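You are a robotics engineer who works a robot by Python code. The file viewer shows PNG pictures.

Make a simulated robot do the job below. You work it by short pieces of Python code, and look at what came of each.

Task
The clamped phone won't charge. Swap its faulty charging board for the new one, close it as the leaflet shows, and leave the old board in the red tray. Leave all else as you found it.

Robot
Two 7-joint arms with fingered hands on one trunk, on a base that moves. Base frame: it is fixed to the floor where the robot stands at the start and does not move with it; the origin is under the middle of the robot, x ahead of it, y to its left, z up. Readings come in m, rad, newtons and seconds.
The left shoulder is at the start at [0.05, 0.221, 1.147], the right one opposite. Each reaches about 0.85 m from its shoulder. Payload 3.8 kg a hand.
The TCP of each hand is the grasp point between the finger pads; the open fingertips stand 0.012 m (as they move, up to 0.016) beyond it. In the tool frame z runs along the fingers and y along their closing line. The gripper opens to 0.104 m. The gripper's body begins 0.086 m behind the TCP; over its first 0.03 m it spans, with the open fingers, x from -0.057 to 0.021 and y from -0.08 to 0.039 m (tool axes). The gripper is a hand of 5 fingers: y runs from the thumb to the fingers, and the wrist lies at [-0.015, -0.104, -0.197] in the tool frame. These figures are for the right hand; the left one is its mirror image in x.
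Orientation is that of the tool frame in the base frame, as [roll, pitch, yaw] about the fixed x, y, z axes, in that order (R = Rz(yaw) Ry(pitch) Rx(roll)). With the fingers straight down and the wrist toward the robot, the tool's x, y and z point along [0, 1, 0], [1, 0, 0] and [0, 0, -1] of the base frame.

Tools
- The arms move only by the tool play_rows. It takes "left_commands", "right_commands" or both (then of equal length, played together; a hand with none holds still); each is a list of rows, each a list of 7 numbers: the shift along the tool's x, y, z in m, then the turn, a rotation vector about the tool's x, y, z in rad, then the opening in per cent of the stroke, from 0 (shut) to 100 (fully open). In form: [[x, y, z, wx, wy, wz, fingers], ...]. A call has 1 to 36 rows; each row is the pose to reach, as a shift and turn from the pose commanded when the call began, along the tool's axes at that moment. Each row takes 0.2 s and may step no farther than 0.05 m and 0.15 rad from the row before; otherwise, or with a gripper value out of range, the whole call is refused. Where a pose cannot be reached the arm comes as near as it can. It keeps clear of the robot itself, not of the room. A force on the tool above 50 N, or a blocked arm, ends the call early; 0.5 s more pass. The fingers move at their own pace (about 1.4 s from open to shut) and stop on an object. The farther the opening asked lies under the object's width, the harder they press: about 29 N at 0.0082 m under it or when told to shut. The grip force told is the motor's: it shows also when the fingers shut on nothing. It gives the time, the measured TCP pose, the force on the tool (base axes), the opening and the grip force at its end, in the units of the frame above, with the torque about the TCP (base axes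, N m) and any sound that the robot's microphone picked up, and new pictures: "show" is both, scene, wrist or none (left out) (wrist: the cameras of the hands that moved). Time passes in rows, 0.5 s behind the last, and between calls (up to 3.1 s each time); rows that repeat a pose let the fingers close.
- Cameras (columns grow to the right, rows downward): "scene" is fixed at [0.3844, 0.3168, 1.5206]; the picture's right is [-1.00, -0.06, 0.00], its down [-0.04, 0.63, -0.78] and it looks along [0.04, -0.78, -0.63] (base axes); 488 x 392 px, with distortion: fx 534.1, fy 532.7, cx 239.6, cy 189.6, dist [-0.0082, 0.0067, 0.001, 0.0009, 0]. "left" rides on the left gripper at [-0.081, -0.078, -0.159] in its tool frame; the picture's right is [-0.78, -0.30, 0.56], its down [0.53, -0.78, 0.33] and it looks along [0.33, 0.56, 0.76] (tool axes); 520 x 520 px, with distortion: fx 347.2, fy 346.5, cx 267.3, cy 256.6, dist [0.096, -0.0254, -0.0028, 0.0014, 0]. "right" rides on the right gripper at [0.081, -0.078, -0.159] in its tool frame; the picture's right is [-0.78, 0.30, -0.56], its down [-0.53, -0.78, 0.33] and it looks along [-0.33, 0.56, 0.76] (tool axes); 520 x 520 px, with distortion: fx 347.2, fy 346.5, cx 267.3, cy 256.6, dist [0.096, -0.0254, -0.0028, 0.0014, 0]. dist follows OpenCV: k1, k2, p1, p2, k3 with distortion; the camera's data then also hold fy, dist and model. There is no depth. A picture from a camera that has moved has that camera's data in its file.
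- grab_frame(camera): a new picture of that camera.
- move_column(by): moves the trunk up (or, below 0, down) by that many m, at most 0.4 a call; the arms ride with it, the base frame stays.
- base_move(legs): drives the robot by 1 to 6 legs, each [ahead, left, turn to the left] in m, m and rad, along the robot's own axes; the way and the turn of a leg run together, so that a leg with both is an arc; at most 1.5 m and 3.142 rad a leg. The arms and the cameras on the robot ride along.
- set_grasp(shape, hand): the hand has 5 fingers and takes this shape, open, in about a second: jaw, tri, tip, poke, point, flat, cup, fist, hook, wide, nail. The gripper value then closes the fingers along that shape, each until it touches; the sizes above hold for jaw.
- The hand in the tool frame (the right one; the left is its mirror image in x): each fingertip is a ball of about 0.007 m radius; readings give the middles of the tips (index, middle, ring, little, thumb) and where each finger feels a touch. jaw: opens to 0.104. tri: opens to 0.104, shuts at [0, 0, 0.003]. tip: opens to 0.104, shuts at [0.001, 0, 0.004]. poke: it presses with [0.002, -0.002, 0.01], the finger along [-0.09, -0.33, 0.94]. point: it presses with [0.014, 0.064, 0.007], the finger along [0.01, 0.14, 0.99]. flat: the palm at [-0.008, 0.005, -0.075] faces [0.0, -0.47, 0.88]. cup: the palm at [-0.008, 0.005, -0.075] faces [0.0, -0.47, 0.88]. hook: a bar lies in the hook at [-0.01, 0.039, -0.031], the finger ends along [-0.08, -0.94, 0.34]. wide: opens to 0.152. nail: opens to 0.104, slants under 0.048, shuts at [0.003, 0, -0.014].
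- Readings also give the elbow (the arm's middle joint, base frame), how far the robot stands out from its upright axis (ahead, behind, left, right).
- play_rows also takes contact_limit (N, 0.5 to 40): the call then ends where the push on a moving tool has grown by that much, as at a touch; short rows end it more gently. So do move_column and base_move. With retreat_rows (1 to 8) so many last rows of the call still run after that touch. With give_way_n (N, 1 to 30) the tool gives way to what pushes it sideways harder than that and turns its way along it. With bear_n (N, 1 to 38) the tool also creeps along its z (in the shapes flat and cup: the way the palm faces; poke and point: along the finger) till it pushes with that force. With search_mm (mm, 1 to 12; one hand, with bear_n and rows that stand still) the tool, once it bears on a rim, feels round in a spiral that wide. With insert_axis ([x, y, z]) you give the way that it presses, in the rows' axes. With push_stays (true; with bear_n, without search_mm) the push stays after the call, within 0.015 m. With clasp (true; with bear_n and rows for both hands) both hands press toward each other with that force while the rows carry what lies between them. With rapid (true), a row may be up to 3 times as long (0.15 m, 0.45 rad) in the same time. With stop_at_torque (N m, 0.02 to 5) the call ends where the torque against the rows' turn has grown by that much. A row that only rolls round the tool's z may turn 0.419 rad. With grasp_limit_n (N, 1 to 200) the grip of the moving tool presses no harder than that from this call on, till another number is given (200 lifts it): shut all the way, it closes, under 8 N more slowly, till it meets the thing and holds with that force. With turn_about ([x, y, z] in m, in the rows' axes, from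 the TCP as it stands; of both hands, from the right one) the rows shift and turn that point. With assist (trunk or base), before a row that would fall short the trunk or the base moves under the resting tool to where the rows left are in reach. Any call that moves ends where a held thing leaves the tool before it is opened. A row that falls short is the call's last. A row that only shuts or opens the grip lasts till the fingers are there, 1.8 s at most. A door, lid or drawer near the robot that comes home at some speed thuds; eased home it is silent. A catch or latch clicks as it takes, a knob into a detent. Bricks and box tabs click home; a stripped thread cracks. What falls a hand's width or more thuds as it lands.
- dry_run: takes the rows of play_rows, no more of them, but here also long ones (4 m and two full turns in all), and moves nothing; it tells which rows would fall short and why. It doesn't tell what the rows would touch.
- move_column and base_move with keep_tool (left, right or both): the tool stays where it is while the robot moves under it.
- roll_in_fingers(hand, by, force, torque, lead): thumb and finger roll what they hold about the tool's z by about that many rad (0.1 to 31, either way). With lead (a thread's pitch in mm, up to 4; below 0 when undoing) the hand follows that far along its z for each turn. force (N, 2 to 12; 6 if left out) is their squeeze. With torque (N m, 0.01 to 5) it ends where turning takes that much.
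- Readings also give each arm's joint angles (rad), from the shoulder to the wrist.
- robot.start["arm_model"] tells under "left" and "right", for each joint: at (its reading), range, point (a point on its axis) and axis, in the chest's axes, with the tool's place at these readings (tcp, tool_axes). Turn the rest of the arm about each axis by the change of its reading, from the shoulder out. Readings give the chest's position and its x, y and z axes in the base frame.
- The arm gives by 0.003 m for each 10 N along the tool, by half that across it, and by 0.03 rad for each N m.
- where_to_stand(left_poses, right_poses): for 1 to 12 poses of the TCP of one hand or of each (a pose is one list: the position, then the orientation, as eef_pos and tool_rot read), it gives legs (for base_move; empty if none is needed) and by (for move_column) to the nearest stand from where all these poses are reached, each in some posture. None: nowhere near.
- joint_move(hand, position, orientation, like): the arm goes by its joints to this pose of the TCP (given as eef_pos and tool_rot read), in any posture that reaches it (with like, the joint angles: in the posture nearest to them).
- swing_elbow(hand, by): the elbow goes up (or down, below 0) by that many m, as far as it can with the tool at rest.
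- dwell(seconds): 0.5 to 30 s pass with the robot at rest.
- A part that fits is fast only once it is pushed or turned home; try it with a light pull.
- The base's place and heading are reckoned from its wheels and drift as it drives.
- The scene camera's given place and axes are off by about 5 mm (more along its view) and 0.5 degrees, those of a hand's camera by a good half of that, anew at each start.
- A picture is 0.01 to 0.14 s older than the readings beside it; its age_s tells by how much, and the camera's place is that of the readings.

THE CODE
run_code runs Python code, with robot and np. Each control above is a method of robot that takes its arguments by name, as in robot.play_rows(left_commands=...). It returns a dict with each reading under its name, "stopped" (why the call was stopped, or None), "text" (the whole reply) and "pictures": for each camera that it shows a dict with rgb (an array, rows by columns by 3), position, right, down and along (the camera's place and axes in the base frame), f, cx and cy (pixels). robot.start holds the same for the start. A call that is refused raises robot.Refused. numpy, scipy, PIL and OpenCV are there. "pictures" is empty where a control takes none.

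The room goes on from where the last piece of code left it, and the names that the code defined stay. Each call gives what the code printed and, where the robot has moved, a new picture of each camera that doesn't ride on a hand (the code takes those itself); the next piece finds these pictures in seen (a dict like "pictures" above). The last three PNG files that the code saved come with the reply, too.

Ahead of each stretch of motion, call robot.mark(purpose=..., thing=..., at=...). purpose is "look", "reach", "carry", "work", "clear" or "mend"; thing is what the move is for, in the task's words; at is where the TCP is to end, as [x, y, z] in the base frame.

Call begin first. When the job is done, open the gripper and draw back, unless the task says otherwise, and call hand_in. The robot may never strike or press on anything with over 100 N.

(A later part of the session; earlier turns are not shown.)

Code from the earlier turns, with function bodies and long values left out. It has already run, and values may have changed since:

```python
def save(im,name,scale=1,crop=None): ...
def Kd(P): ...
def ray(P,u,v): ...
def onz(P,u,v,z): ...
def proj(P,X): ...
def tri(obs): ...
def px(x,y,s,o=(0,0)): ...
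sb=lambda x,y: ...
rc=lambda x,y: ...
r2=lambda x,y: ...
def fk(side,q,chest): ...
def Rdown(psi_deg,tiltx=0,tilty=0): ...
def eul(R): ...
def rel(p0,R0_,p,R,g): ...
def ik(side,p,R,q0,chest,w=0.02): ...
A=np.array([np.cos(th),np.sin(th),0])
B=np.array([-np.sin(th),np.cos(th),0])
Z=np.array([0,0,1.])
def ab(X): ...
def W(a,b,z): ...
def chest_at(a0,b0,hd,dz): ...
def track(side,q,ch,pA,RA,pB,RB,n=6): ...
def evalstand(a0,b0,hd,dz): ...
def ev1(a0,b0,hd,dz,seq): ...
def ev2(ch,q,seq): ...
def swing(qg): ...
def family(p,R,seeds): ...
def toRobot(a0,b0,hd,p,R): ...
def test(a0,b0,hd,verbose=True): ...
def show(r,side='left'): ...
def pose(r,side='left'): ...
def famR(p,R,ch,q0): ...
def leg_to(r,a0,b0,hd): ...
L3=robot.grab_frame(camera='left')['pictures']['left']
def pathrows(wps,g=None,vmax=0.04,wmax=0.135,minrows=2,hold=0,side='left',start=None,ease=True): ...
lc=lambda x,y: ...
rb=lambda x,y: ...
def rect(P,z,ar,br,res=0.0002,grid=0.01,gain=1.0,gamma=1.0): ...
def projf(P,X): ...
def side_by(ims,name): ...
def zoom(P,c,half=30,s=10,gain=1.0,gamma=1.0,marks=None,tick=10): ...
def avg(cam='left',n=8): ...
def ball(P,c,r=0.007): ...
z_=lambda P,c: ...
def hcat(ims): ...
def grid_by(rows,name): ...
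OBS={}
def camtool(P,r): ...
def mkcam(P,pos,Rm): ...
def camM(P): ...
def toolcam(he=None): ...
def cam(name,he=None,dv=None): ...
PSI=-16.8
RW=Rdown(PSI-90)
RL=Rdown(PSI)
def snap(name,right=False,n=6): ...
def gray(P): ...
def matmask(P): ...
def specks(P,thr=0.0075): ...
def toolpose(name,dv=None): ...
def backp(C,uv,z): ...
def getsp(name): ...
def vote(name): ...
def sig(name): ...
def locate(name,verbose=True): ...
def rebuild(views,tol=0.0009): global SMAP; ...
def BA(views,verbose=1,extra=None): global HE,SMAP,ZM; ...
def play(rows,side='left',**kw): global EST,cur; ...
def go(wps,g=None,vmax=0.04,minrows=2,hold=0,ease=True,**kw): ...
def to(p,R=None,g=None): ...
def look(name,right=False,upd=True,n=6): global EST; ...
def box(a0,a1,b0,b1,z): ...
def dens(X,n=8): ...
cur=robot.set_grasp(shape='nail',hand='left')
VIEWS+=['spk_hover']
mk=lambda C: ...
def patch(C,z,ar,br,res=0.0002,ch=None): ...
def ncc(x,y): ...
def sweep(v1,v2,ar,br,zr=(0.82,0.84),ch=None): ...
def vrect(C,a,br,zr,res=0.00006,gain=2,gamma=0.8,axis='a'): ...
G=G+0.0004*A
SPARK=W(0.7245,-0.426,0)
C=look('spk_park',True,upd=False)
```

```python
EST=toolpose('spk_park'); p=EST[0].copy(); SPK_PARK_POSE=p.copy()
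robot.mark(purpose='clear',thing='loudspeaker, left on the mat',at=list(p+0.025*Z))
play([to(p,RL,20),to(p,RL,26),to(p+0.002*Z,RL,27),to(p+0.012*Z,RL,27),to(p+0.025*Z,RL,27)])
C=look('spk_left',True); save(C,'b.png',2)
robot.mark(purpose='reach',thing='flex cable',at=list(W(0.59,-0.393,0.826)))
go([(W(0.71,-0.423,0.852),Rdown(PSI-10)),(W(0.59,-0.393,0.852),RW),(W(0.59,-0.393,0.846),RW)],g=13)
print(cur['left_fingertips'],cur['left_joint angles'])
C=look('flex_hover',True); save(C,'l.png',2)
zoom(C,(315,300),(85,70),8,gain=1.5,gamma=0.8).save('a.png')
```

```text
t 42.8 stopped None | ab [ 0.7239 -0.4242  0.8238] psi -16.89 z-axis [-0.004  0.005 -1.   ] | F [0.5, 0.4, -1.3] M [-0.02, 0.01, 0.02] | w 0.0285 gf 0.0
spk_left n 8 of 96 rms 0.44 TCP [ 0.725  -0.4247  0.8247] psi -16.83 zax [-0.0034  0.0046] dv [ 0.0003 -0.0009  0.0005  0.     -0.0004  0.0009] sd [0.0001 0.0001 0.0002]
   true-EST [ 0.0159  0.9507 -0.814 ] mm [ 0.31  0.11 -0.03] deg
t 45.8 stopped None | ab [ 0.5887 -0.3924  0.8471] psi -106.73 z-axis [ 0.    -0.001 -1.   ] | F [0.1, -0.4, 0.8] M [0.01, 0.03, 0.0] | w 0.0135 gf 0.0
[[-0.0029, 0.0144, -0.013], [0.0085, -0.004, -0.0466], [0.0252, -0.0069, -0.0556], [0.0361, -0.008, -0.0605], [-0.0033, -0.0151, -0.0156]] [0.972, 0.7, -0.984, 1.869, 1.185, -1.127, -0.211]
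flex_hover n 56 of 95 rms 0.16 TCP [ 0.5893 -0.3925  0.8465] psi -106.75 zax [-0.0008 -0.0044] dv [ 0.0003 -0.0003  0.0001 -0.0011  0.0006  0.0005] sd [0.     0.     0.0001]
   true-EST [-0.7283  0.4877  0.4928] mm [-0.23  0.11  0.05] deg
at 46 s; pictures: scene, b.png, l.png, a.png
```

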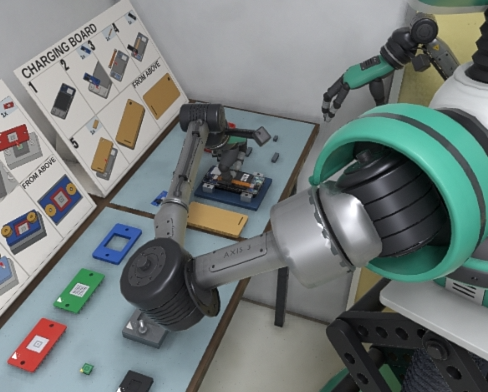

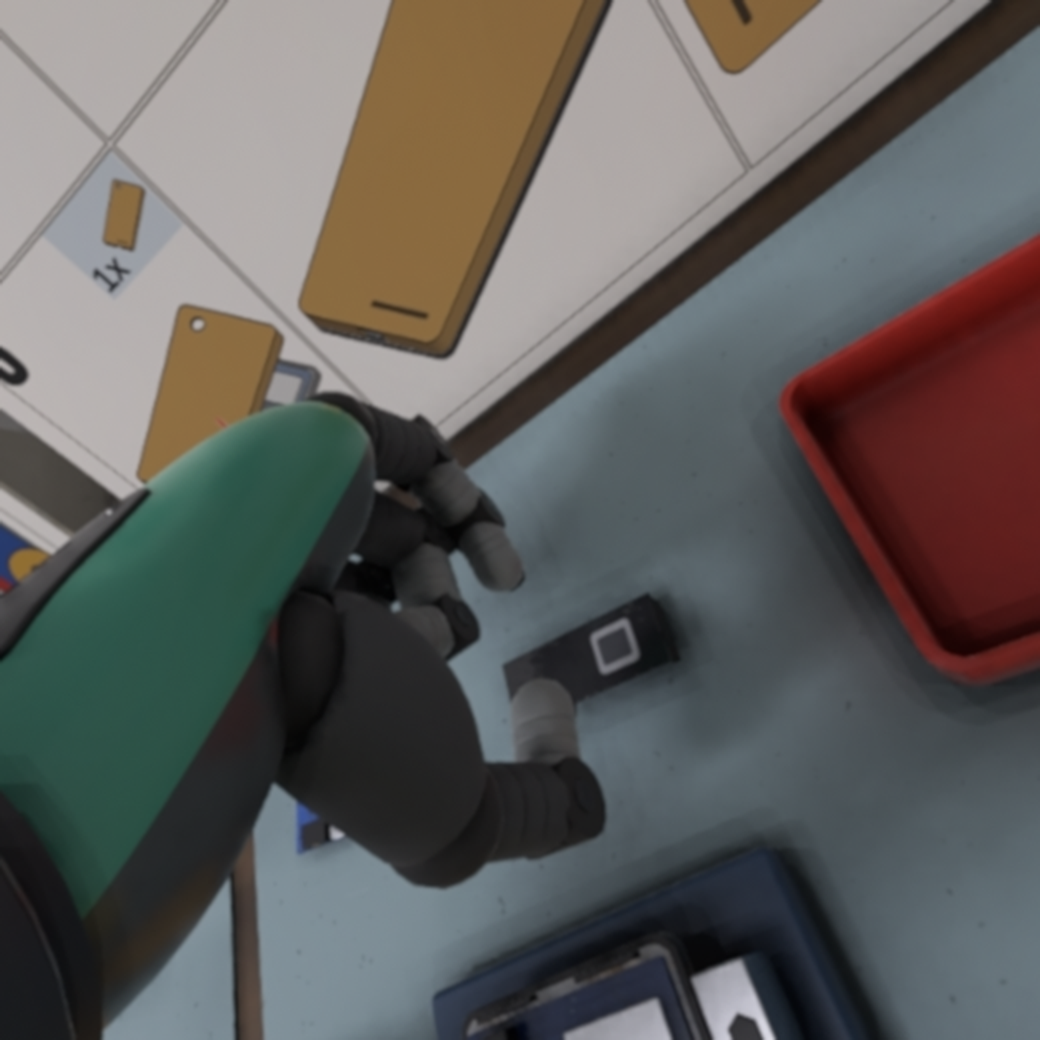

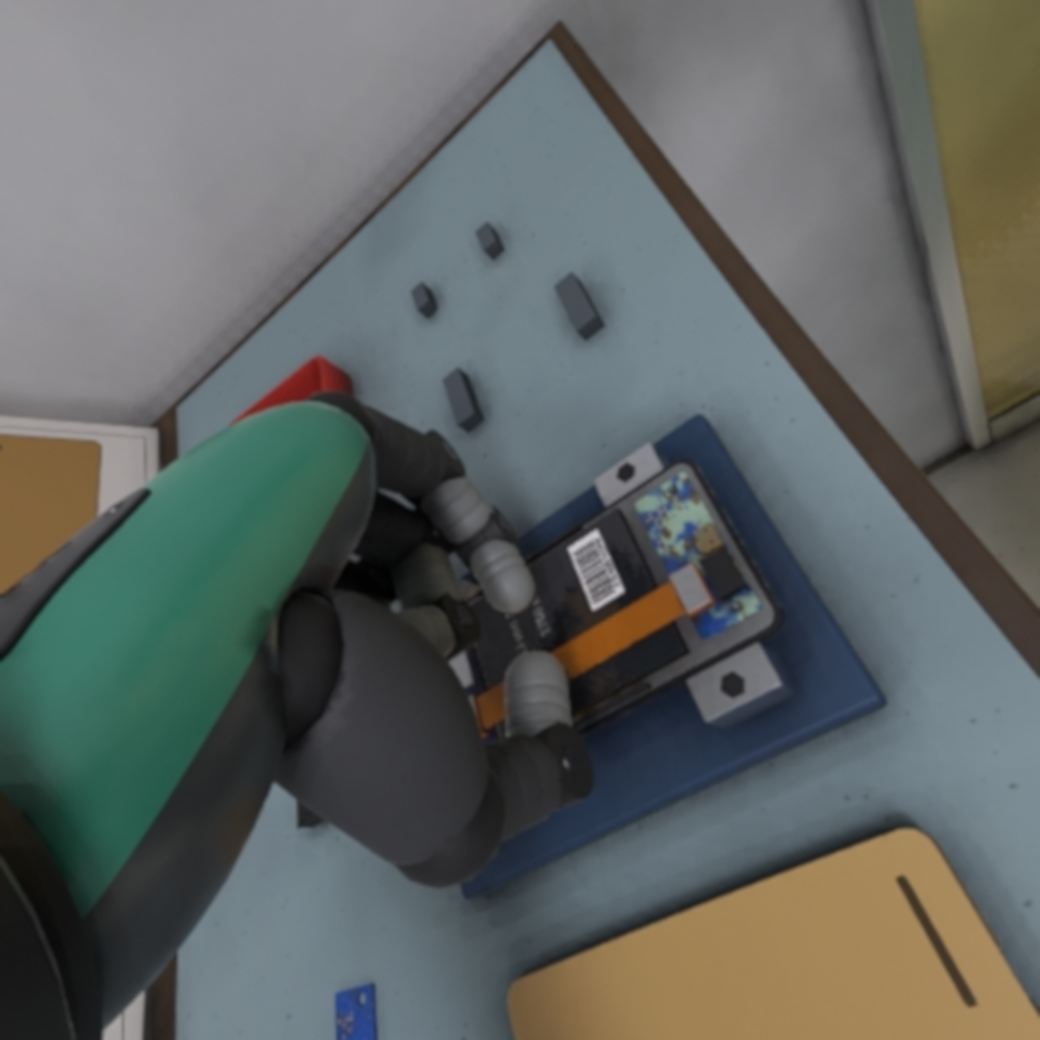

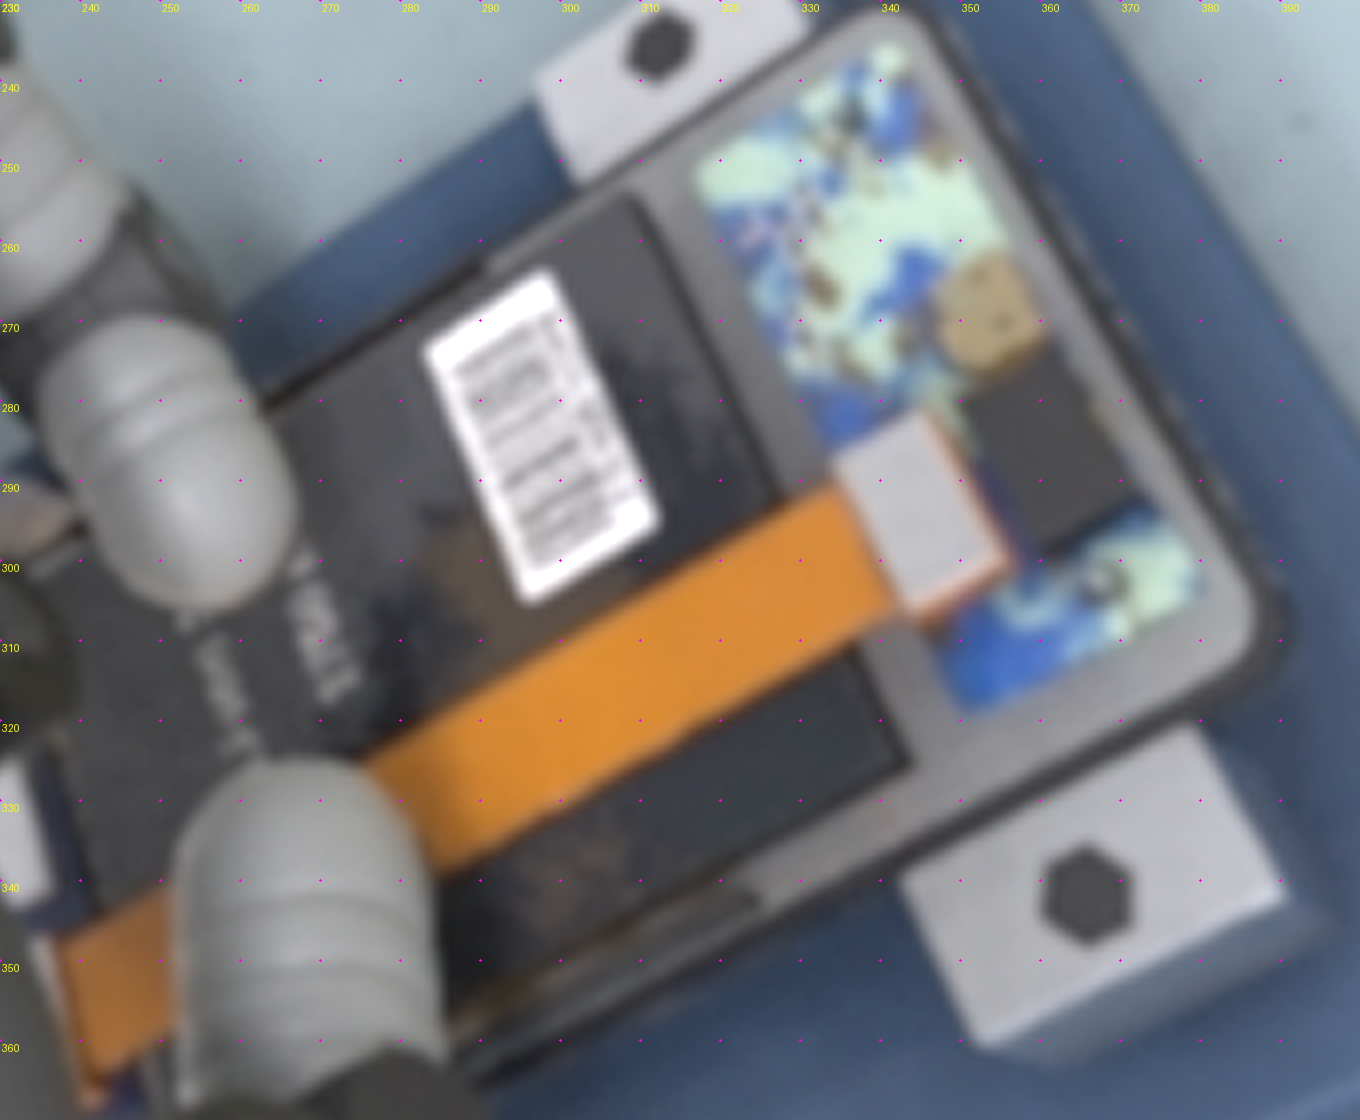

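```python
def blob(name,a,b,z,rad=0.004,dark=True):
    C=cam(name); c=W(a,b,z)
    for _ in range(3):
        a_,b_=c@A,c@B; res=0.0001; g=patch(C,z,(a_-rad,a_+rad),(b_-rad,b_+rad),res); n0,n1=g.shape
        yy,xx=np.mgrid[:n0,:n1]; m=np.hypot(yy-n0/2,xx-n1/2)<rad/res
        g=g if dark else -g; lo,hi=np.percentile(g[m],5),np.percentile(g[m],85); w=np.clip((hi-(hi-lo)*0.3-g)/((hi-lo)*0.4),0,1)*m
        c=W(a_+rad-(w*yy).sum()/w.sum()*res,b_+rad-(w*xx).sum()/w.sum()*res,z)
    return c,tuple(projf(C,c)[0])
SCR=dict(sNL=(0.5512,-0.3658),sNR=(0.5512,-0.4396),sFR=(0.635,-0.4396),sFL=(0.635,-0.3658))
def addscrews(name,keys):
    for k in keys:
        c,uv=blob(name,*SCR[k],0.8263); OBS.setdefault(name,{})[k]=uv; print(name,k,ab(c))
addscrews('flex_hover',['sNL','sNR']); addscrews('spk_hover',['sNL','sNR','sFR']); addscrews('cov_left',['sNL','sFL']); addscrews('cov_park_pre',['sNL','sFL']); addscrews('cov_pre',['sNL']); addscrews('spk_pre',['sNR','sFR'])
addscrews('cov_leftR',['sNL','sNR','sFR','sFL'])
VIEWS+=['flex_hover','spk_pre','spk_left','spk_park_pre']; print(rebuild(VIEWS)); BA(VIEWS); print(rebuild(VIEWS)); BA(VIEWS,2)
for k in ('spk_park_preR','flex_hoverR','spk_leftR'): locate(k)
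print('board',sweep('flex_hover','spk_leftR',(0.536,0.551),(-0.426,-0.41),ch=(1,1,-1)),'plug',sweep('flex_hover','spk_leftR',(0.546,0.556),(-0.399,-0.387),ch=(0,0,1)),'port',sweep('flex_hover','spk_leftR',(0.534,0.543),(-0.408,-0.398),ch=(1,0,-1)))
hcat([rect(cam(k),0.832,(0.525,0.655),(-0.44,-0.365),0.00014,gain=1.4,gamma=0.8,grid=0.005) for k in ('flex_hover','spk_leftR')]).save('a.png')
```

```text
flex_hover sNL [ 0.5512 -0.3659  0.8263]
flex_hover sNR [ 0.5512 -0.4398  0.8263]
spk_hover sNL [ 0.5512 -0.3659  0.8263]
spk_hover sNR [ 0.5513 -0.4397  0.8263]
spk_hover sFR [ 0.6351 -0.4397  0.8263]
cov_left sNL [ 0.5508 -0.366   0.8263]
cov_left sFL [ 0.6349 -0.3658  0.8263]
cov_park_pre sNL [ 0.5509 -0.3659  0.8263]
cov_park_pre sFL [ 0.6348 -0.3657  0.8263]
cov_pre sNL [ 0.5511 -0.366   0.8263]
spk_pre sNR [ 0.5512 -0.4396  0.8263]
spk_pre sFR [ 0.635  -0.4396  0.8263]
cov_leftR sNL [ 0.551  -0.366   0.8263]
cov_leftR sNR [ 0.5511 -0.4396  0.8263]
cov_leftR sFR [ 0.635  -0.4397  0.8263]
cov_leftR sFL [ 0.6347 -0.3658  0.8263]
192
rms 0.46 HE [-0.0016 -0.0005  0.0001 -0.0047  0.0001  0.0021] sd [0.0003 0.0003 0.0005 0.0006 0.0006 0.0017 0.0005] ZM 0.8014 specks 192
192
rms 0.46 HE [-0.0016 -0.0005  0.0001 -0.0047  0.0001  0.0021] sd [0.0003 0.0003 0.0005 0.0006 0.0006 0.0017 0.0005] ZM 0.8014 specks 192
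hover1 74 dv [-0.0005  0.0001 -0.0003 -0.0001 -0.0004 -0.0003]
hover1R 29 dv [ 0.0042 -0.0027 -0.0012 -0.0025 -0.0014 -0.0002]
L3 66 dv [-0.0001 -0.0003 -0.0007  0.0007  0.0005  0.0004]
cov_pre 80 dv [ 0.0002  0.0007  0.0001  0.0005 -0.0011 -0.    ]
cov_park_pre 75 dv [-0.0001 -0.      0.0003 -0.0002  0.0014 -0.001 ]
cov_left 73 dv [ 0.      0.0001  0.0001  0.0001 -0.0002 -0.0011]
cov_leftR 27 dv [ 0.004  -0.0019 -0.0012 -0.0043 -0.0019 -0.001 ]
spk_hover 62 dv [-0.     -0.0001  0.0002 -0.0001 -0.0003  0.0008]
flex_hover 69 dv [ 0.0002 -0.0002 -0.     -0.001   0.0003  0.0004]
spk_pre 69 dv [-0.0001  0.0001  0.0004 -0.0003 -0.0007  0.0005]
spk_left 19 dv [ 0.0002 -0.0009  0.0006 -0.0006 -0.0001  0.0006]
spk_park_pre 18 dv [-0.0002  0.0006 -0.0008  0.0004  0.0003 -0.0005]
hole [ 0.6446 -0.3859  0.8354] [0.0005 0.0004 0.0007]
lfHole [ 0.8748 -0.6752  0.8757] [0.001  0.001  0.0007]
lfSlot [ 0.8599 -0.5603  0.8496] [0.0016 0.0008 0.0012]
nbFR [ 0.7296 -0.3451  0.802 ] [0.0005 0.0003 0.0006]
nbHoleR [ 0.718  -0.3399  0.8015] [0.0005 0.0003 0.0007]
nbNR [ 0.7123 -0.3427  0.8012] [0.0005 0.0003 0.0006]
r1FL [ 0.5482 -0.5229  0.8086] [0.0004 0.0004 0.0006]
r1FR [ 0.5481 -0.5525  0.8088] [0.0005 0.0005 0.0007]
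r1NL [ 0.5394 -0.5231  0.8075] [0.0005 0.0005 0.0007]
r1NR [ 0.5389 -0.5524  0.8085] [0.0005 0.0005 0.0007]
r2FL [ 0.6132 -0.523   0.8087] [0.0004 0.0004 0.0008]
r2NL [ 0.6039 -0.5233  0.808 ] [0.0004 0.0004 0.0008]
r2NR [ 0.6032 -0.5522  0.809 ] [0.0004 0.0004 0.0008]
r3 [ 0.61   -0.6123  0.809 ] [0.0005 0.0006 0.0008]
sFL [ 0.6348 -0.3658  0.8262] [0.0003 0.0003 0.0006]
sFR [ 0.6351 -0.4395  0.8261] [0.0004 0.0003 0.0006]
sNL [ 0.551  -0.3658  0.8264] [0.0003 0.0003 0.0005]
sNR [ 0.5511 -0.4396  0.8263] [0.0003 0.0003 0.0005]
slotL [ 0.5413 -0.4008  0.8355] [0.0004 0.0003 0.0006]
slotR [ 0.5412 -0.4247  0.835 ] [0.0004 0.0003 0.0006]
spk_park_preR n 23 dv [ 0.004  -0.002  -0.0014 -0.0044 -0.002  -0.0009]
flex_hoverR n 19 dv [ 0.0041 -0.002  -0.0012 -0.004  -0.0015 -0.0009]
spk_leftR n 24 dv [ 0.0041 -0.0019 -0.0012 -0.0044 -0.0015 -0.0011]
board (np.float64(0.8287), 0.959) plug (np.float64(0.8332), 0.913) port (np.float64(0.8299), 0.907)
at 46 s; pictures: a.png
```

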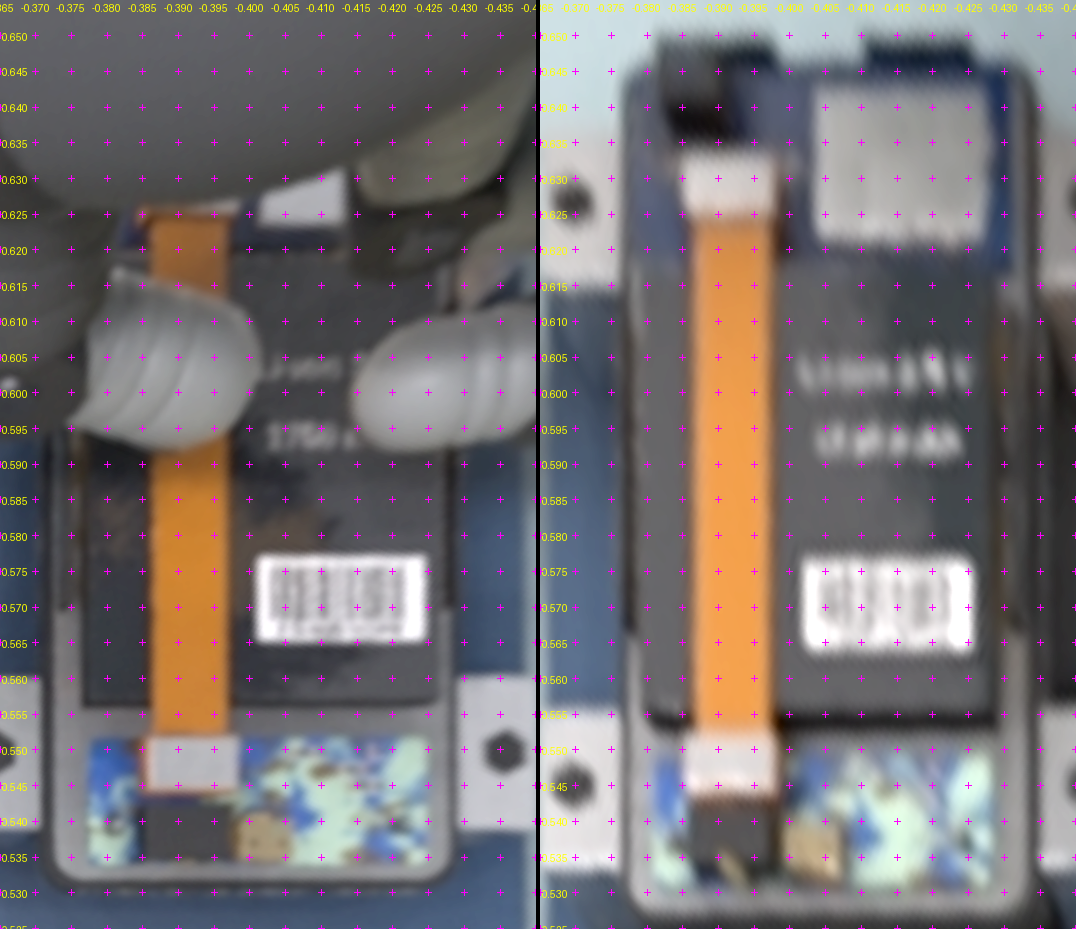

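```python
EST=toolpose('flex_hover'); FLX=W(0.5917,-0.3925,0)
play([to(FLX+z*Z,RW,13) for z in (0.838,0.832,0.8305)])
C=look('flex_pre',True)
r=play([to(FLX+z*Z,RW,13) for z in (0.8285,0.827,0.826,0.825,0.824,0.823,0.822,0.821)],contact_limit=2.5); print(cur['left_fingertips'],cur.get('left_touch'))
C=look('flex_touch',True,upd=False)
hcat([zoom(C,(285,305),(75,65),6,gain=1.6,gamma=0.8),zoom(cam('flex_touchR'),(185,55),(40,45),8,gain=1.6,gamma=0.8)]).save('a.png')
```

```text
t 46.5 stopped None | ab [ 0.5925 -0.3935  0.8305] psi -106.67 z-axis [ 0.005  0.005 -1.   ] | F [0.0, 0.1, -0.3] M [-0.01, -0.02, -0.02] | w 0.0135 gf 0.2
flex_pre n 60 of 96 rms 0.17 TCP [ 0.5926 -0.3927  0.8307] psi -106.72 zax [0.0047 0.0065] dv [-0.      0.0002  0.      0.0015 -0.0006 -0.0003] sd [0.     0.     0.0001]
   true-EST [ 0.9329 -0.2233  0.1529] mm [ 0.28 -0.37  0.08] deg
t 48.5 stopped stopped in row 7 (left hand): the force on the tool changed by as much as was asked; the commanded pose now lies on the row's line, as far along as the tool got | ab [ 0.5924 -0.3931  0.8238] psi -106.79 z-axis [ 0.001 -0.005 -1.   ] | F [0.3, -0.7, 0.4] M [-0.03, 0.0, -0.02] | w 0.0139 gf 0.0
    ["stopped in row 7 (left hand): the force on the tool changed by as much as was asked; the commanded pose now lies on the row's line, as far along as the tool got"]
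[[-0.0031, 0.0137, -0.0141], [0.0085, -0.004, -0.0466], [0.0252, -0.0069, -0.0556], [0.0361, -0.008, -0.0605], [-0.0033, -0.0151, -0.0156]] [[-0.0069, 0.0113, -0.0075], None, None, None, None]
flex_touch n 59 of 103 rms 0.15 TCP [ 0.5915 -0.3926  0.8252] psi -106.72 zax [-0.0009 -0.0052] dv [-0.0005  0.0001  0.0008  0.0001  0.001   0.0004] sd [0.     0.     0.0001]
   true-EST [-0.8732  0.4305  1.3685] mm [-0.    0.12  0.07] deg
at 48 s; pictures: scene, a.png
```

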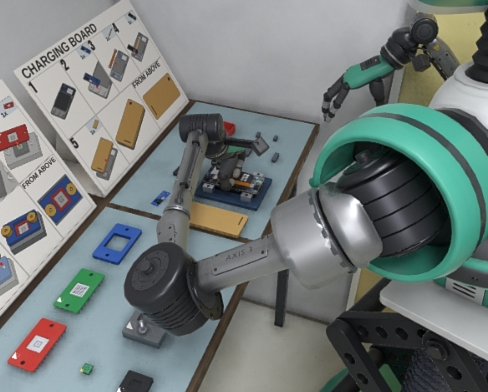

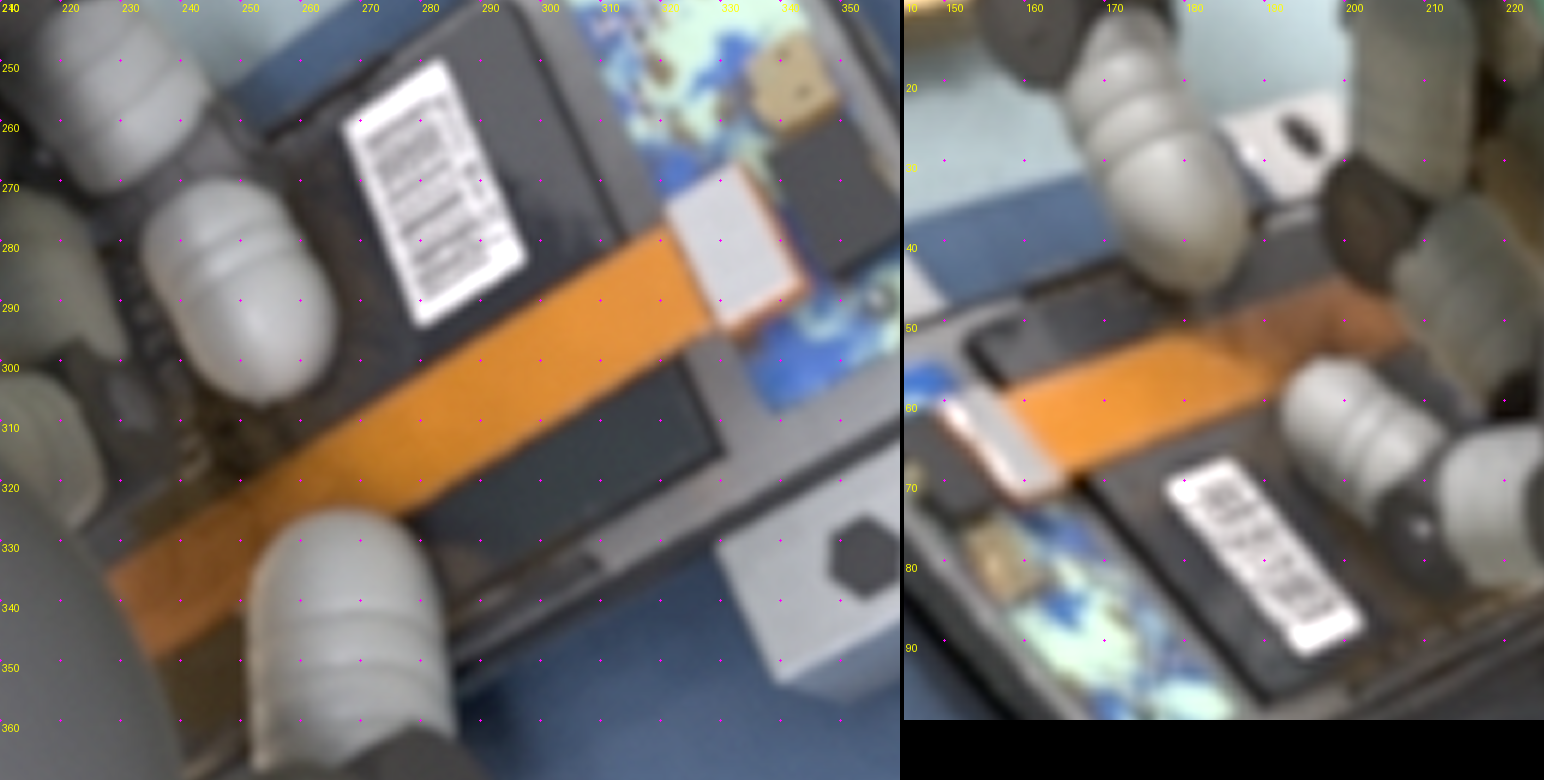

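```python
r=play([[0,0,0,0,0,0,13]]*3+[[0,0,0,0,0,0,0]]*3,bear_n=3,grasp_limit_n=5); print(cur['left_fingertips'],cur.get('left_touch'),cur.get('left_mean force'))
C=look('flex_grip',True,upd=False)
hcat([zoom(C,(285,305),(75,65),6,gain=1.6,gamma=0.8),zoom(cam('flex_gripR'),(185,55),(40,45),8,gain=1.6,gamma=0.8)]).save('a.png')
```

```text
t 50.4 stopped None | ab [ 0.5905 -0.3932  0.824 ] psi -106.79 z-axis [ 0.001 -0.004 -1.   ] | F [0.6, 1.5, 2.2] M [0.01, -0.04, 0.02] | w 0.0061 gf 4.9
[[-0.0039, 0.0085, -0.0144], [0.0095, -0.004, -0.0519], [0.0247, -0.007, -0.0603], [0.036, -0.0078, -0.0658], [-0.0033, -0.0109, -0.0153]] [[-0.0075, 0.0043, -0.0085], None, None, None, [0.0002, -0.0063, -0.0079]] [0.13, -0.75, 2.61]
flex_grip n 54 of 89 rms 0.14 TCP [ 0.5914 -0.3929  0.8245] psi -106.69 zax [-0.0014 -0.0051] dv [ 0.0005 -0.0003  0.0004 -0.0009  0.0004  0.0006] sd [0.     0.     0.0001]
   true-EST [0.9511 0.3402 0.5096] mm [-0.05  0.16  0.1 ] deg
at 50 s; pictures: scene, a.png
```

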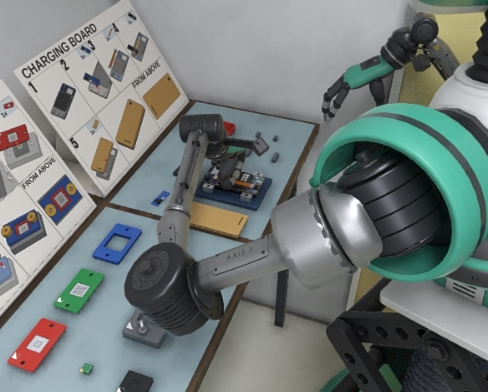

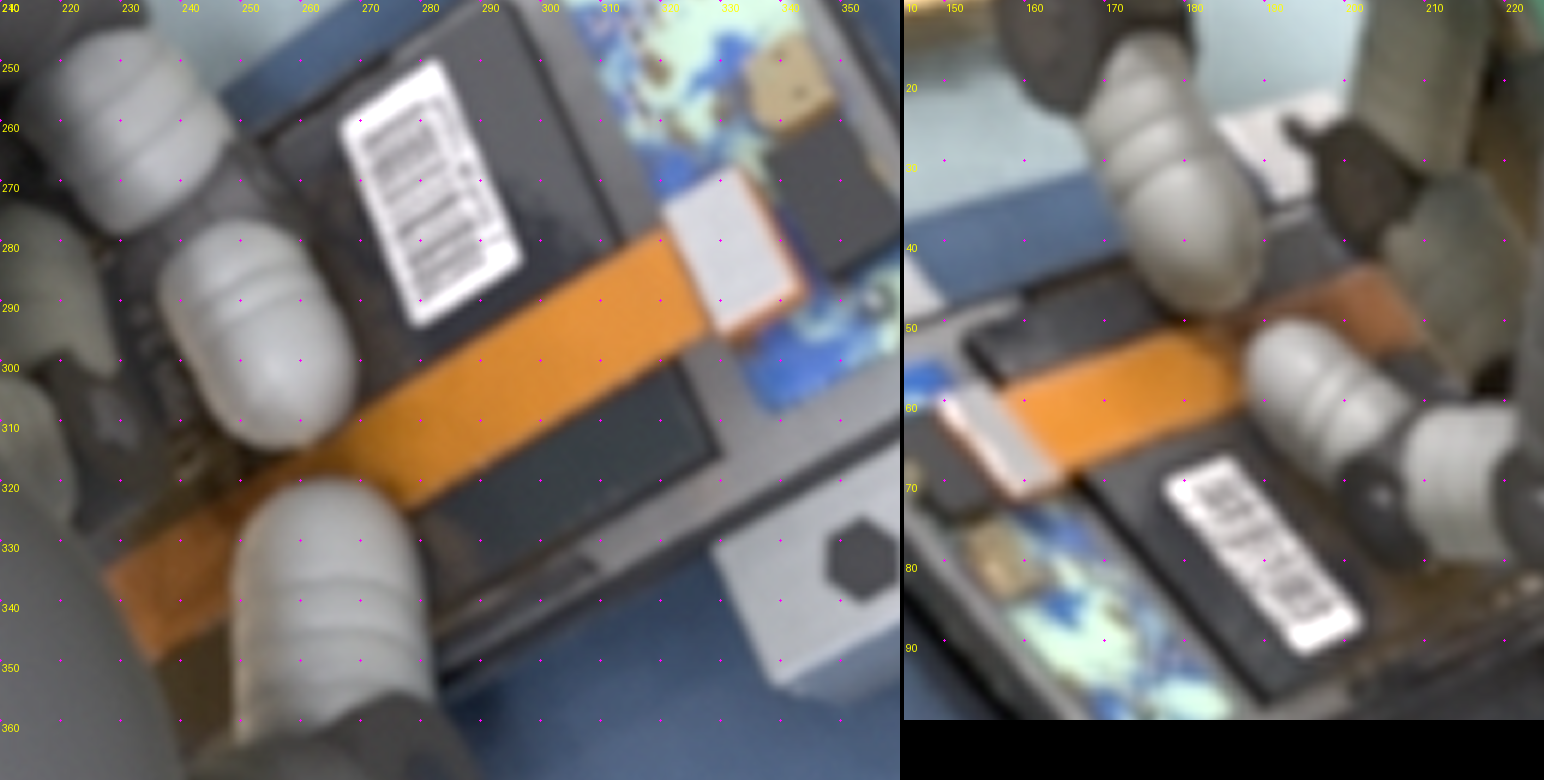

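```python
EST=toolpose('flex_grip'); G=EST[0].copy(); FLEX_GRIP=toolpose('flex_grip')
robot.mark(purpose='work',thing='flex cable: unplug it',at=list(G+0.008*Z))
r=play([to(G+dz*Z,RW,0) for dz in (0.001,0.002,0.003,0.0045,0.006,0.008)],contact_limit=20); print(cur['left_fingertips'],cur.get('left_touch'),cur.get('left_mean force'))
C=look('flex_up',True,upd=False)
hcat([zoom(C,(285,305),(75,65),6,gain=1.6,gamma=0.8),zoom(cam('flex_upR'),(185,55),(40,45),8,gain=1.6,gamma=0.8)]).save('a.png')
```

```text
t 51.6 stopped stopped in row 4 (left hand): the held thing left the tool; the commanded pose is now the measured one | ab [ 0.5908 -0.3931  0.8249] psi -107.19 z-axis [-0.004  0.003 -1.   ] | F [-0.2, 0.5, 0.6] M [-0.01, 0.01, -0.01] | w 0.0001 gf 4.9
    ['stopped in row 4 (left hand): the held thing left the tool; the commanded pose is now the measured one']
[[-0.004, 0.0046, -0.0148], [0.0077, -0.003, -0.0575], [0.0244, -0.0045, -0.0645], [0.037, -0.0054, -0.0685], [-0.0014, -0.0077, -0.0155]] None None
flex_up n 65 of 101 rms 0.18 TCP [ 0.5908 -0.3929  0.8262] psi -107.21 zax [-0.0042  0.0036] dv [ 0.0002  0.0002  0.0007  0.0008  0.0001 -0.0001] sd [0.     0.     0.0001]
   true-EST [-0.0441  0.2374  1.2803] mm [ 0.06 -0.01 -0.02] deg
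at 52 s; pictures: scene, a.png
```

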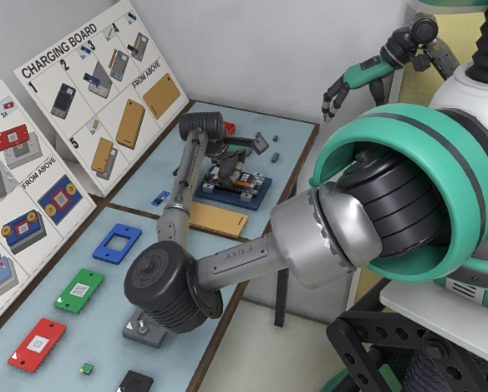

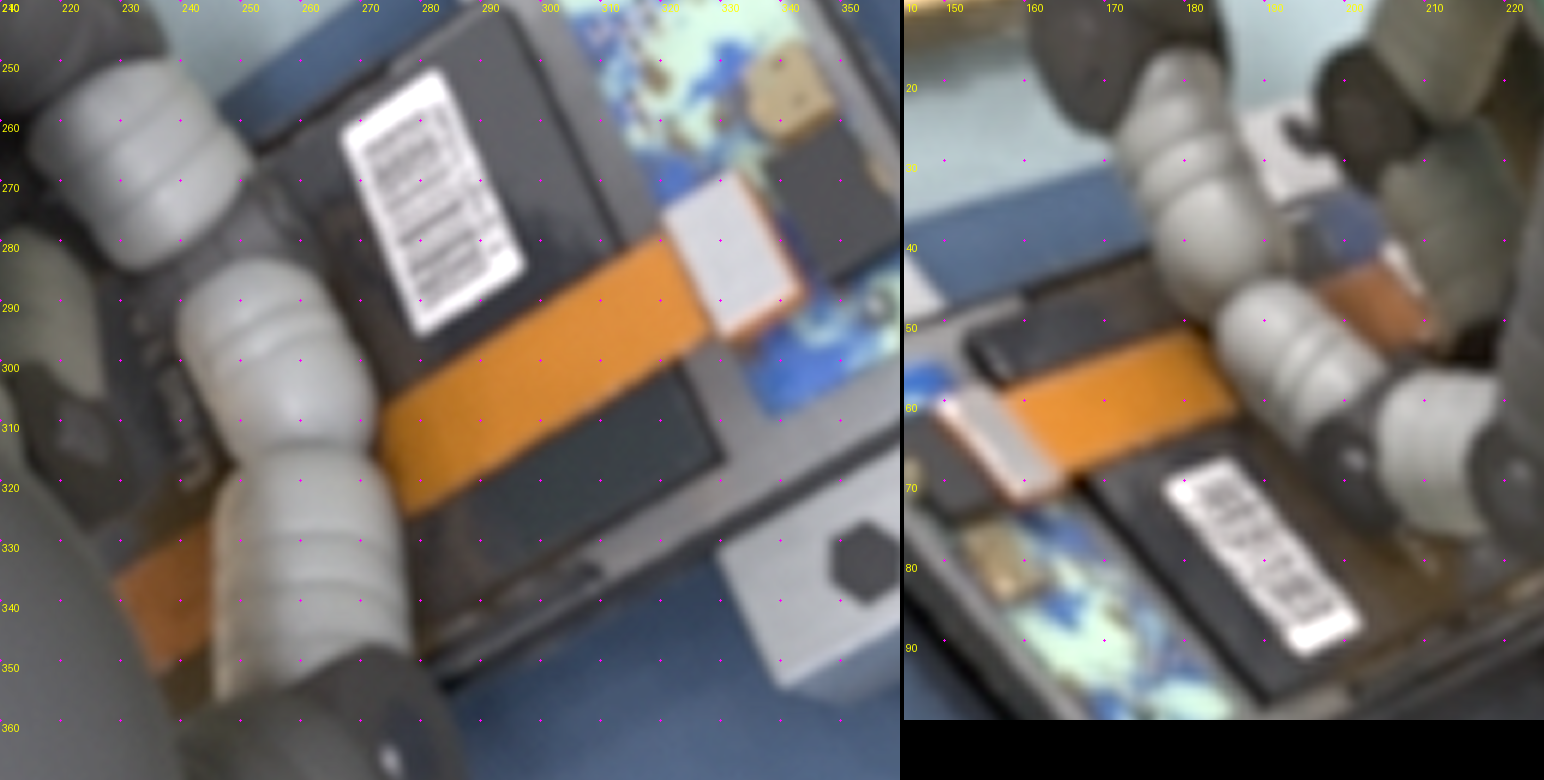

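```python
grid_by([[zoom(cam('spk_leftR'),(158,66),(16,14),22,gain=1.3,tick=5),zoom(cam('spk_leftR'),(210,45),(16,14),22,gain=1.3,tick=5)],[zoom(cam('flex_up'),(332,283),(24,21),15,gain=1.3,tick=5),zoom(L3,(85,160),(16,14),22,gain=1.3,tick=5)]],'a.png')
def edges(name,z,a0,a1,br=(-0.402,-0.382),ch=(1,0,-1)):
    g=patch(cam(name),z,(a0,a1),br,0.00005,ch).mean(0); lo=(g[:30].mean()+g[-30:].mean())/2; hi=g[len(g)//2-40:len(g)//2+40].mean(); i=np.nonzero(g>(lo+hi)/2)[0]
    c=cam(name)['position']; return br[1]-i[0]*0.00005,br[1]-i[-1]*0.00005,(i[-1]-i[0])*0.05,(c@B+0.392)/(c[2]-z)
for k in ('cov_left','cov_park_pre','flex_hover','flex_touch','spk_hover','spk_leftR'): print(k,np.round(edges(k,0.8316,0.558,0.564 if k=='spk_hover' else 0.57),4))
```

```text
cov_left [-0.3862 -0.3969 10.65    0.9593]
cov_park_pre [-0.3862 -0.3969 10.7     1.1663]
flex_hover [-0.3864 -0.397  10.5     0.4525]
flex_touch [-0.3864 -0.3969 10.45    0.5153]
spk_hover [-0.3866 -0.3968 10.2    -0.5337]
spk_leftR [-0.3865 -0.3968 10.35   -0.5649]
at 52 s; pictures: a.png
```

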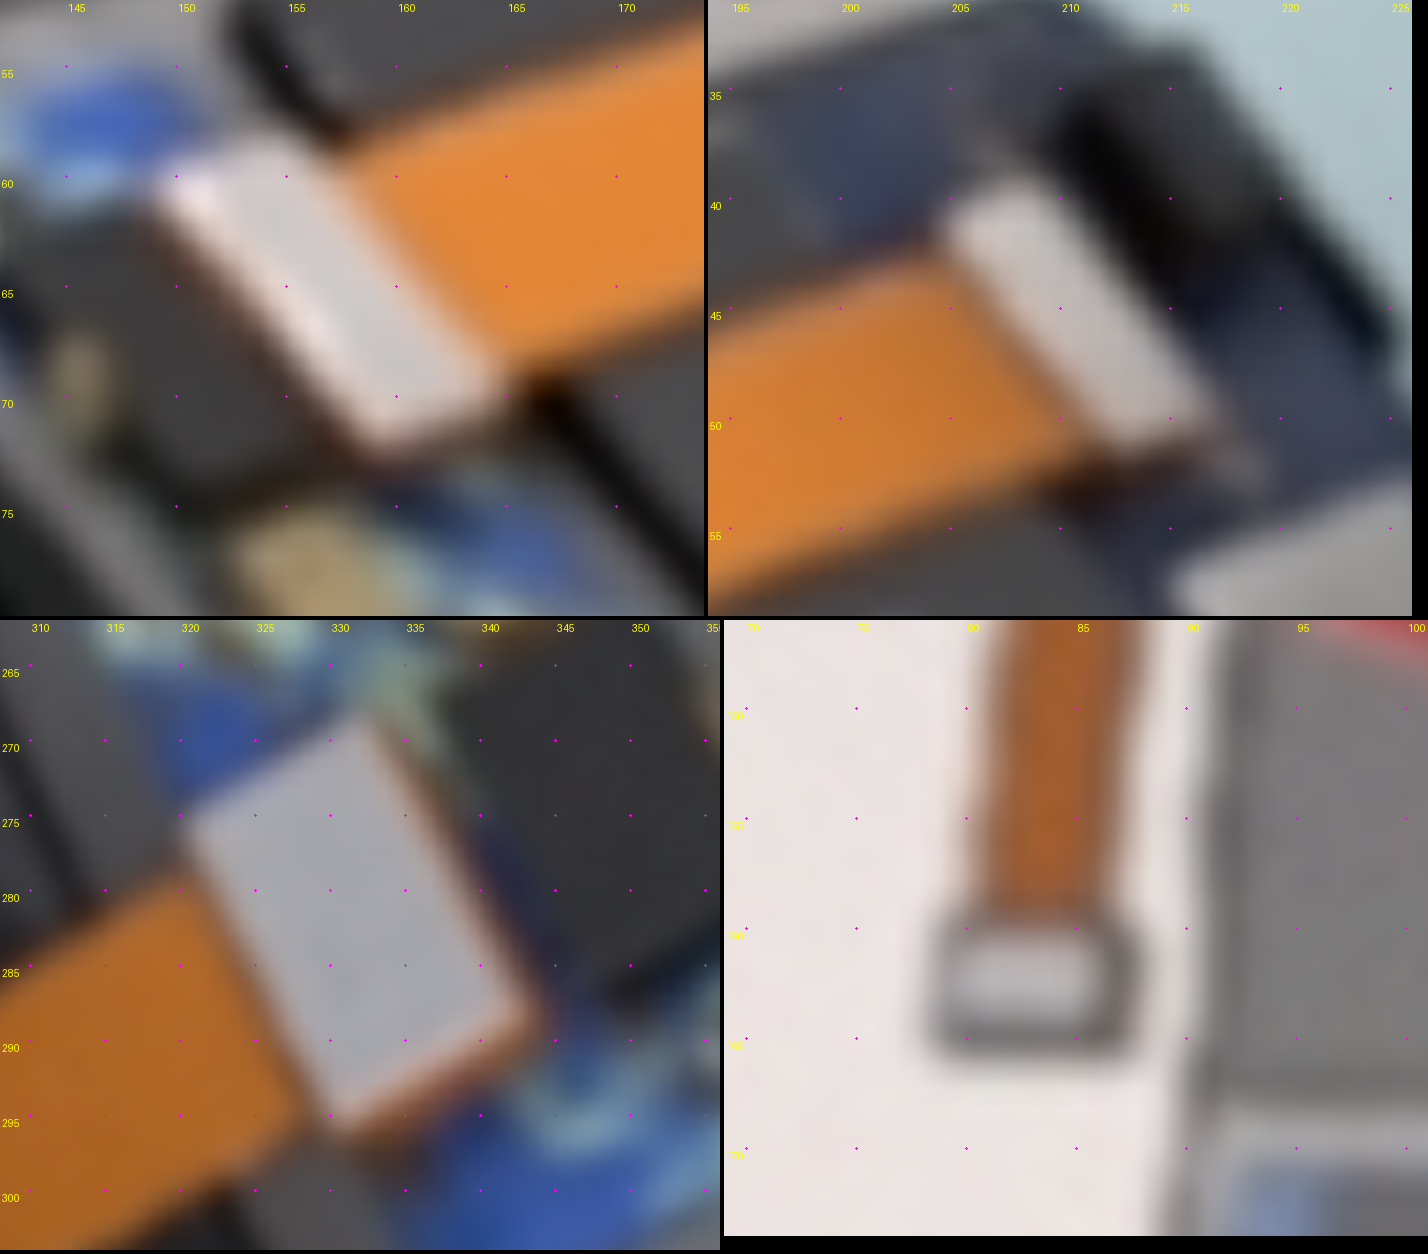

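```python
EST=toolpose('flex_up'); p=EST[0].copy()
PLG=W(0.552,-0.3926,0)
robot.mark(purpose='mend',thing='flex cable: grip its near plug after the nails slid off the strip',at=list(PLG+0.8242*Z))
play([to(p+0.003*Z,RW,8),to(W(0.583,-0.3926,0.832),RW,14),to(W(0.565,-0.3926,0.832),RW,14),to(W(0.553,-0.3926,0.831),RW,14),to(PLG+0.829*Z,RW,14)])
C=look('plug_pre',True)
r=play([to(PLG+z*Z,RW,14) for z in (0.827,0.8255,0.8242)],contact_limit=3); print(cur['left_fingertips'],cur.get('left_touch'))
C=look('plug_low',True)
hcat([zoom(C,(265,315),(65,60),7,gain=1.6,gamma=0.8),zoom(cam('plug_lowR'),(165,60),(35,42),10,gain=1.6,gamma=0.8)]).save('a.png')
```

```text
t 53.1 stopped None | ab [ 0.5516 -0.3921  0.8285] psi -106.90 z-axis [ 0.     0.001 -1.   ] | F [-0.5, 0.2, -0.2] M [-0.02, -0.01, -0.01] | w 0.0152 gf 0.0
plug_pre n 40 of 61 rms 0.18 TCP [ 0.5521 -0.3921  0.8292] psi -106.87 zax [-0.0019 -0.0015] dv [-0.0003 -0.0001  0.0005  0.0001  0.0008  0.0006] sd [0.     0.     0.0001]
   true-EST [0.0873 0.5254 0.2055] mm [-0.05  0.13 -0.07] deg
t 53.9 stopped None | ab [ 0.5524 -0.3921  0.824 ] psi -106.90 z-axis [-0.002  0.001 -1.   ] | F [0.5, 0.4, 0.1] M [-0.01, 0.0, -0.04] | w 0.0152 gf 0.1
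[[-0.0031, 0.0155, -0.0142], [0.008, -0.003, -0.0473], [0.025, -0.0072, -0.0557], [0.0351, -0.0078, -0.0616], [-0.0037, -0.0148, -0.0152]] None
plug_low n 39 of 63 rms 0.19 TCP [ 0.5524 -0.392   0.8243] psi -106.88 zax [-0.0026 -0.0007] dv [-0.0004  0.0003  0.0001  0.0001  0.0003  0.0003] sd [0.     0.     0.0001]
   true-EST [0.4471 0.5536 0.149 ] mm [ 0.01  0.15 -0.08] deg
at 54 s; pictures: scene, a.png
```

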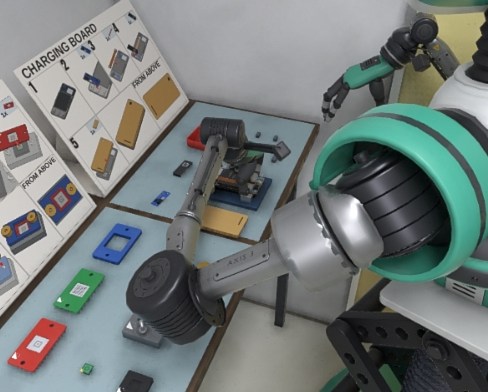

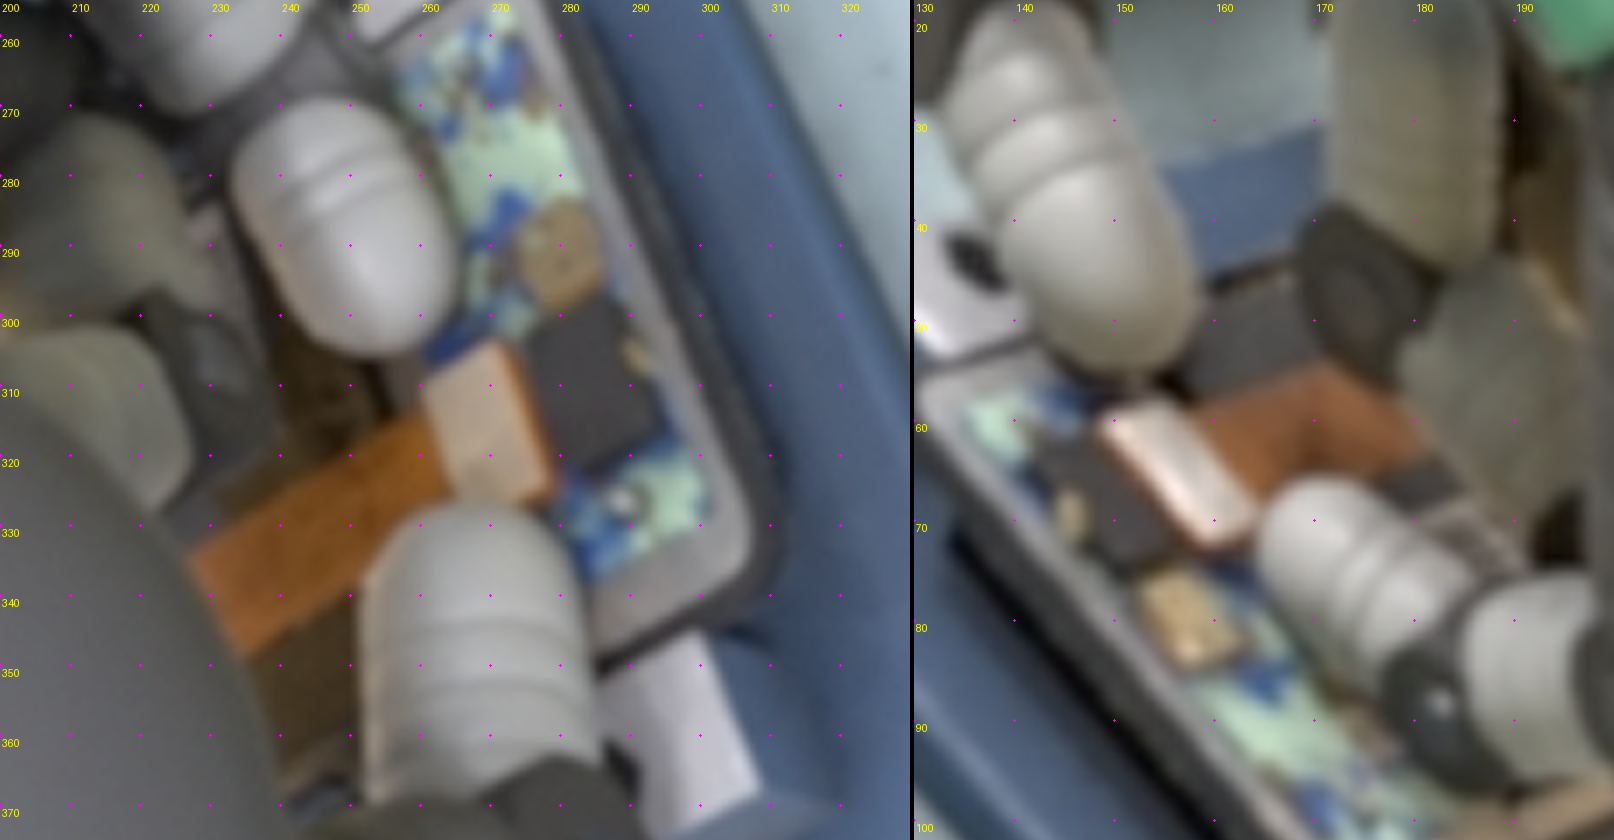

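```python
G=W(0.552,-0.3927,0.824)
r=play([to(G,RW,14),to(G,RW,0),to(G,RW,0),to(G,RW,0)],grasp_limit_n=10); print(cur['left_fingertips'],cur.get('left_touch'),cur.get('left_mean force'))
C=look('plug_grip',True,upd=False)
hcat([zoom(C,(265,315),(65,60),7,gain=1.6,gamma=0.8),zoom(cam('plug_gripR'),(165,60),(35,42),10,gain=1.6,gamma=0.8)]).save('a.png')
```

```text
t 56.1 stopped None | ab [ 0.5523 -0.3935  0.8237] psi -106.90 z-axis [ 0.007  0.002 -1.   ] | F [-0.1, -1.5, 2.5] M [-0.01, 0.02, 0.03] | w 0.0073 gf 10.5
[[-0.0023, 0.0097, -0.0131], [0.0089, -0.0019, -0.0588], [0.0249, -0.0048, -0.0652], [0.0376, -0.0057, -0.0692], [-0.0021, -0.0131, -0.0152]] [[0.0004, 0.0051, -0.0077], None, None, None, [-0.0007, -0.0083, -0.0079]] [-0.1, -0.48, 0.79]
plug_grip n 43 of 66 rms 0.19 TCP [ 0.5522 -0.3932  0.8239] psi -106.89 zax [0.0068 0.0007] dv [ 0.0001 -0.0004  0.0002  0.0003 -0.0003 -0.0001] sd [0.     0.     0.0001]
   true-EST [ 0.1556 -0.5436 -0.0846] mm [-0.07 -0.39 -0.09] deg
at 56 s; pictures: scene, a.png
```

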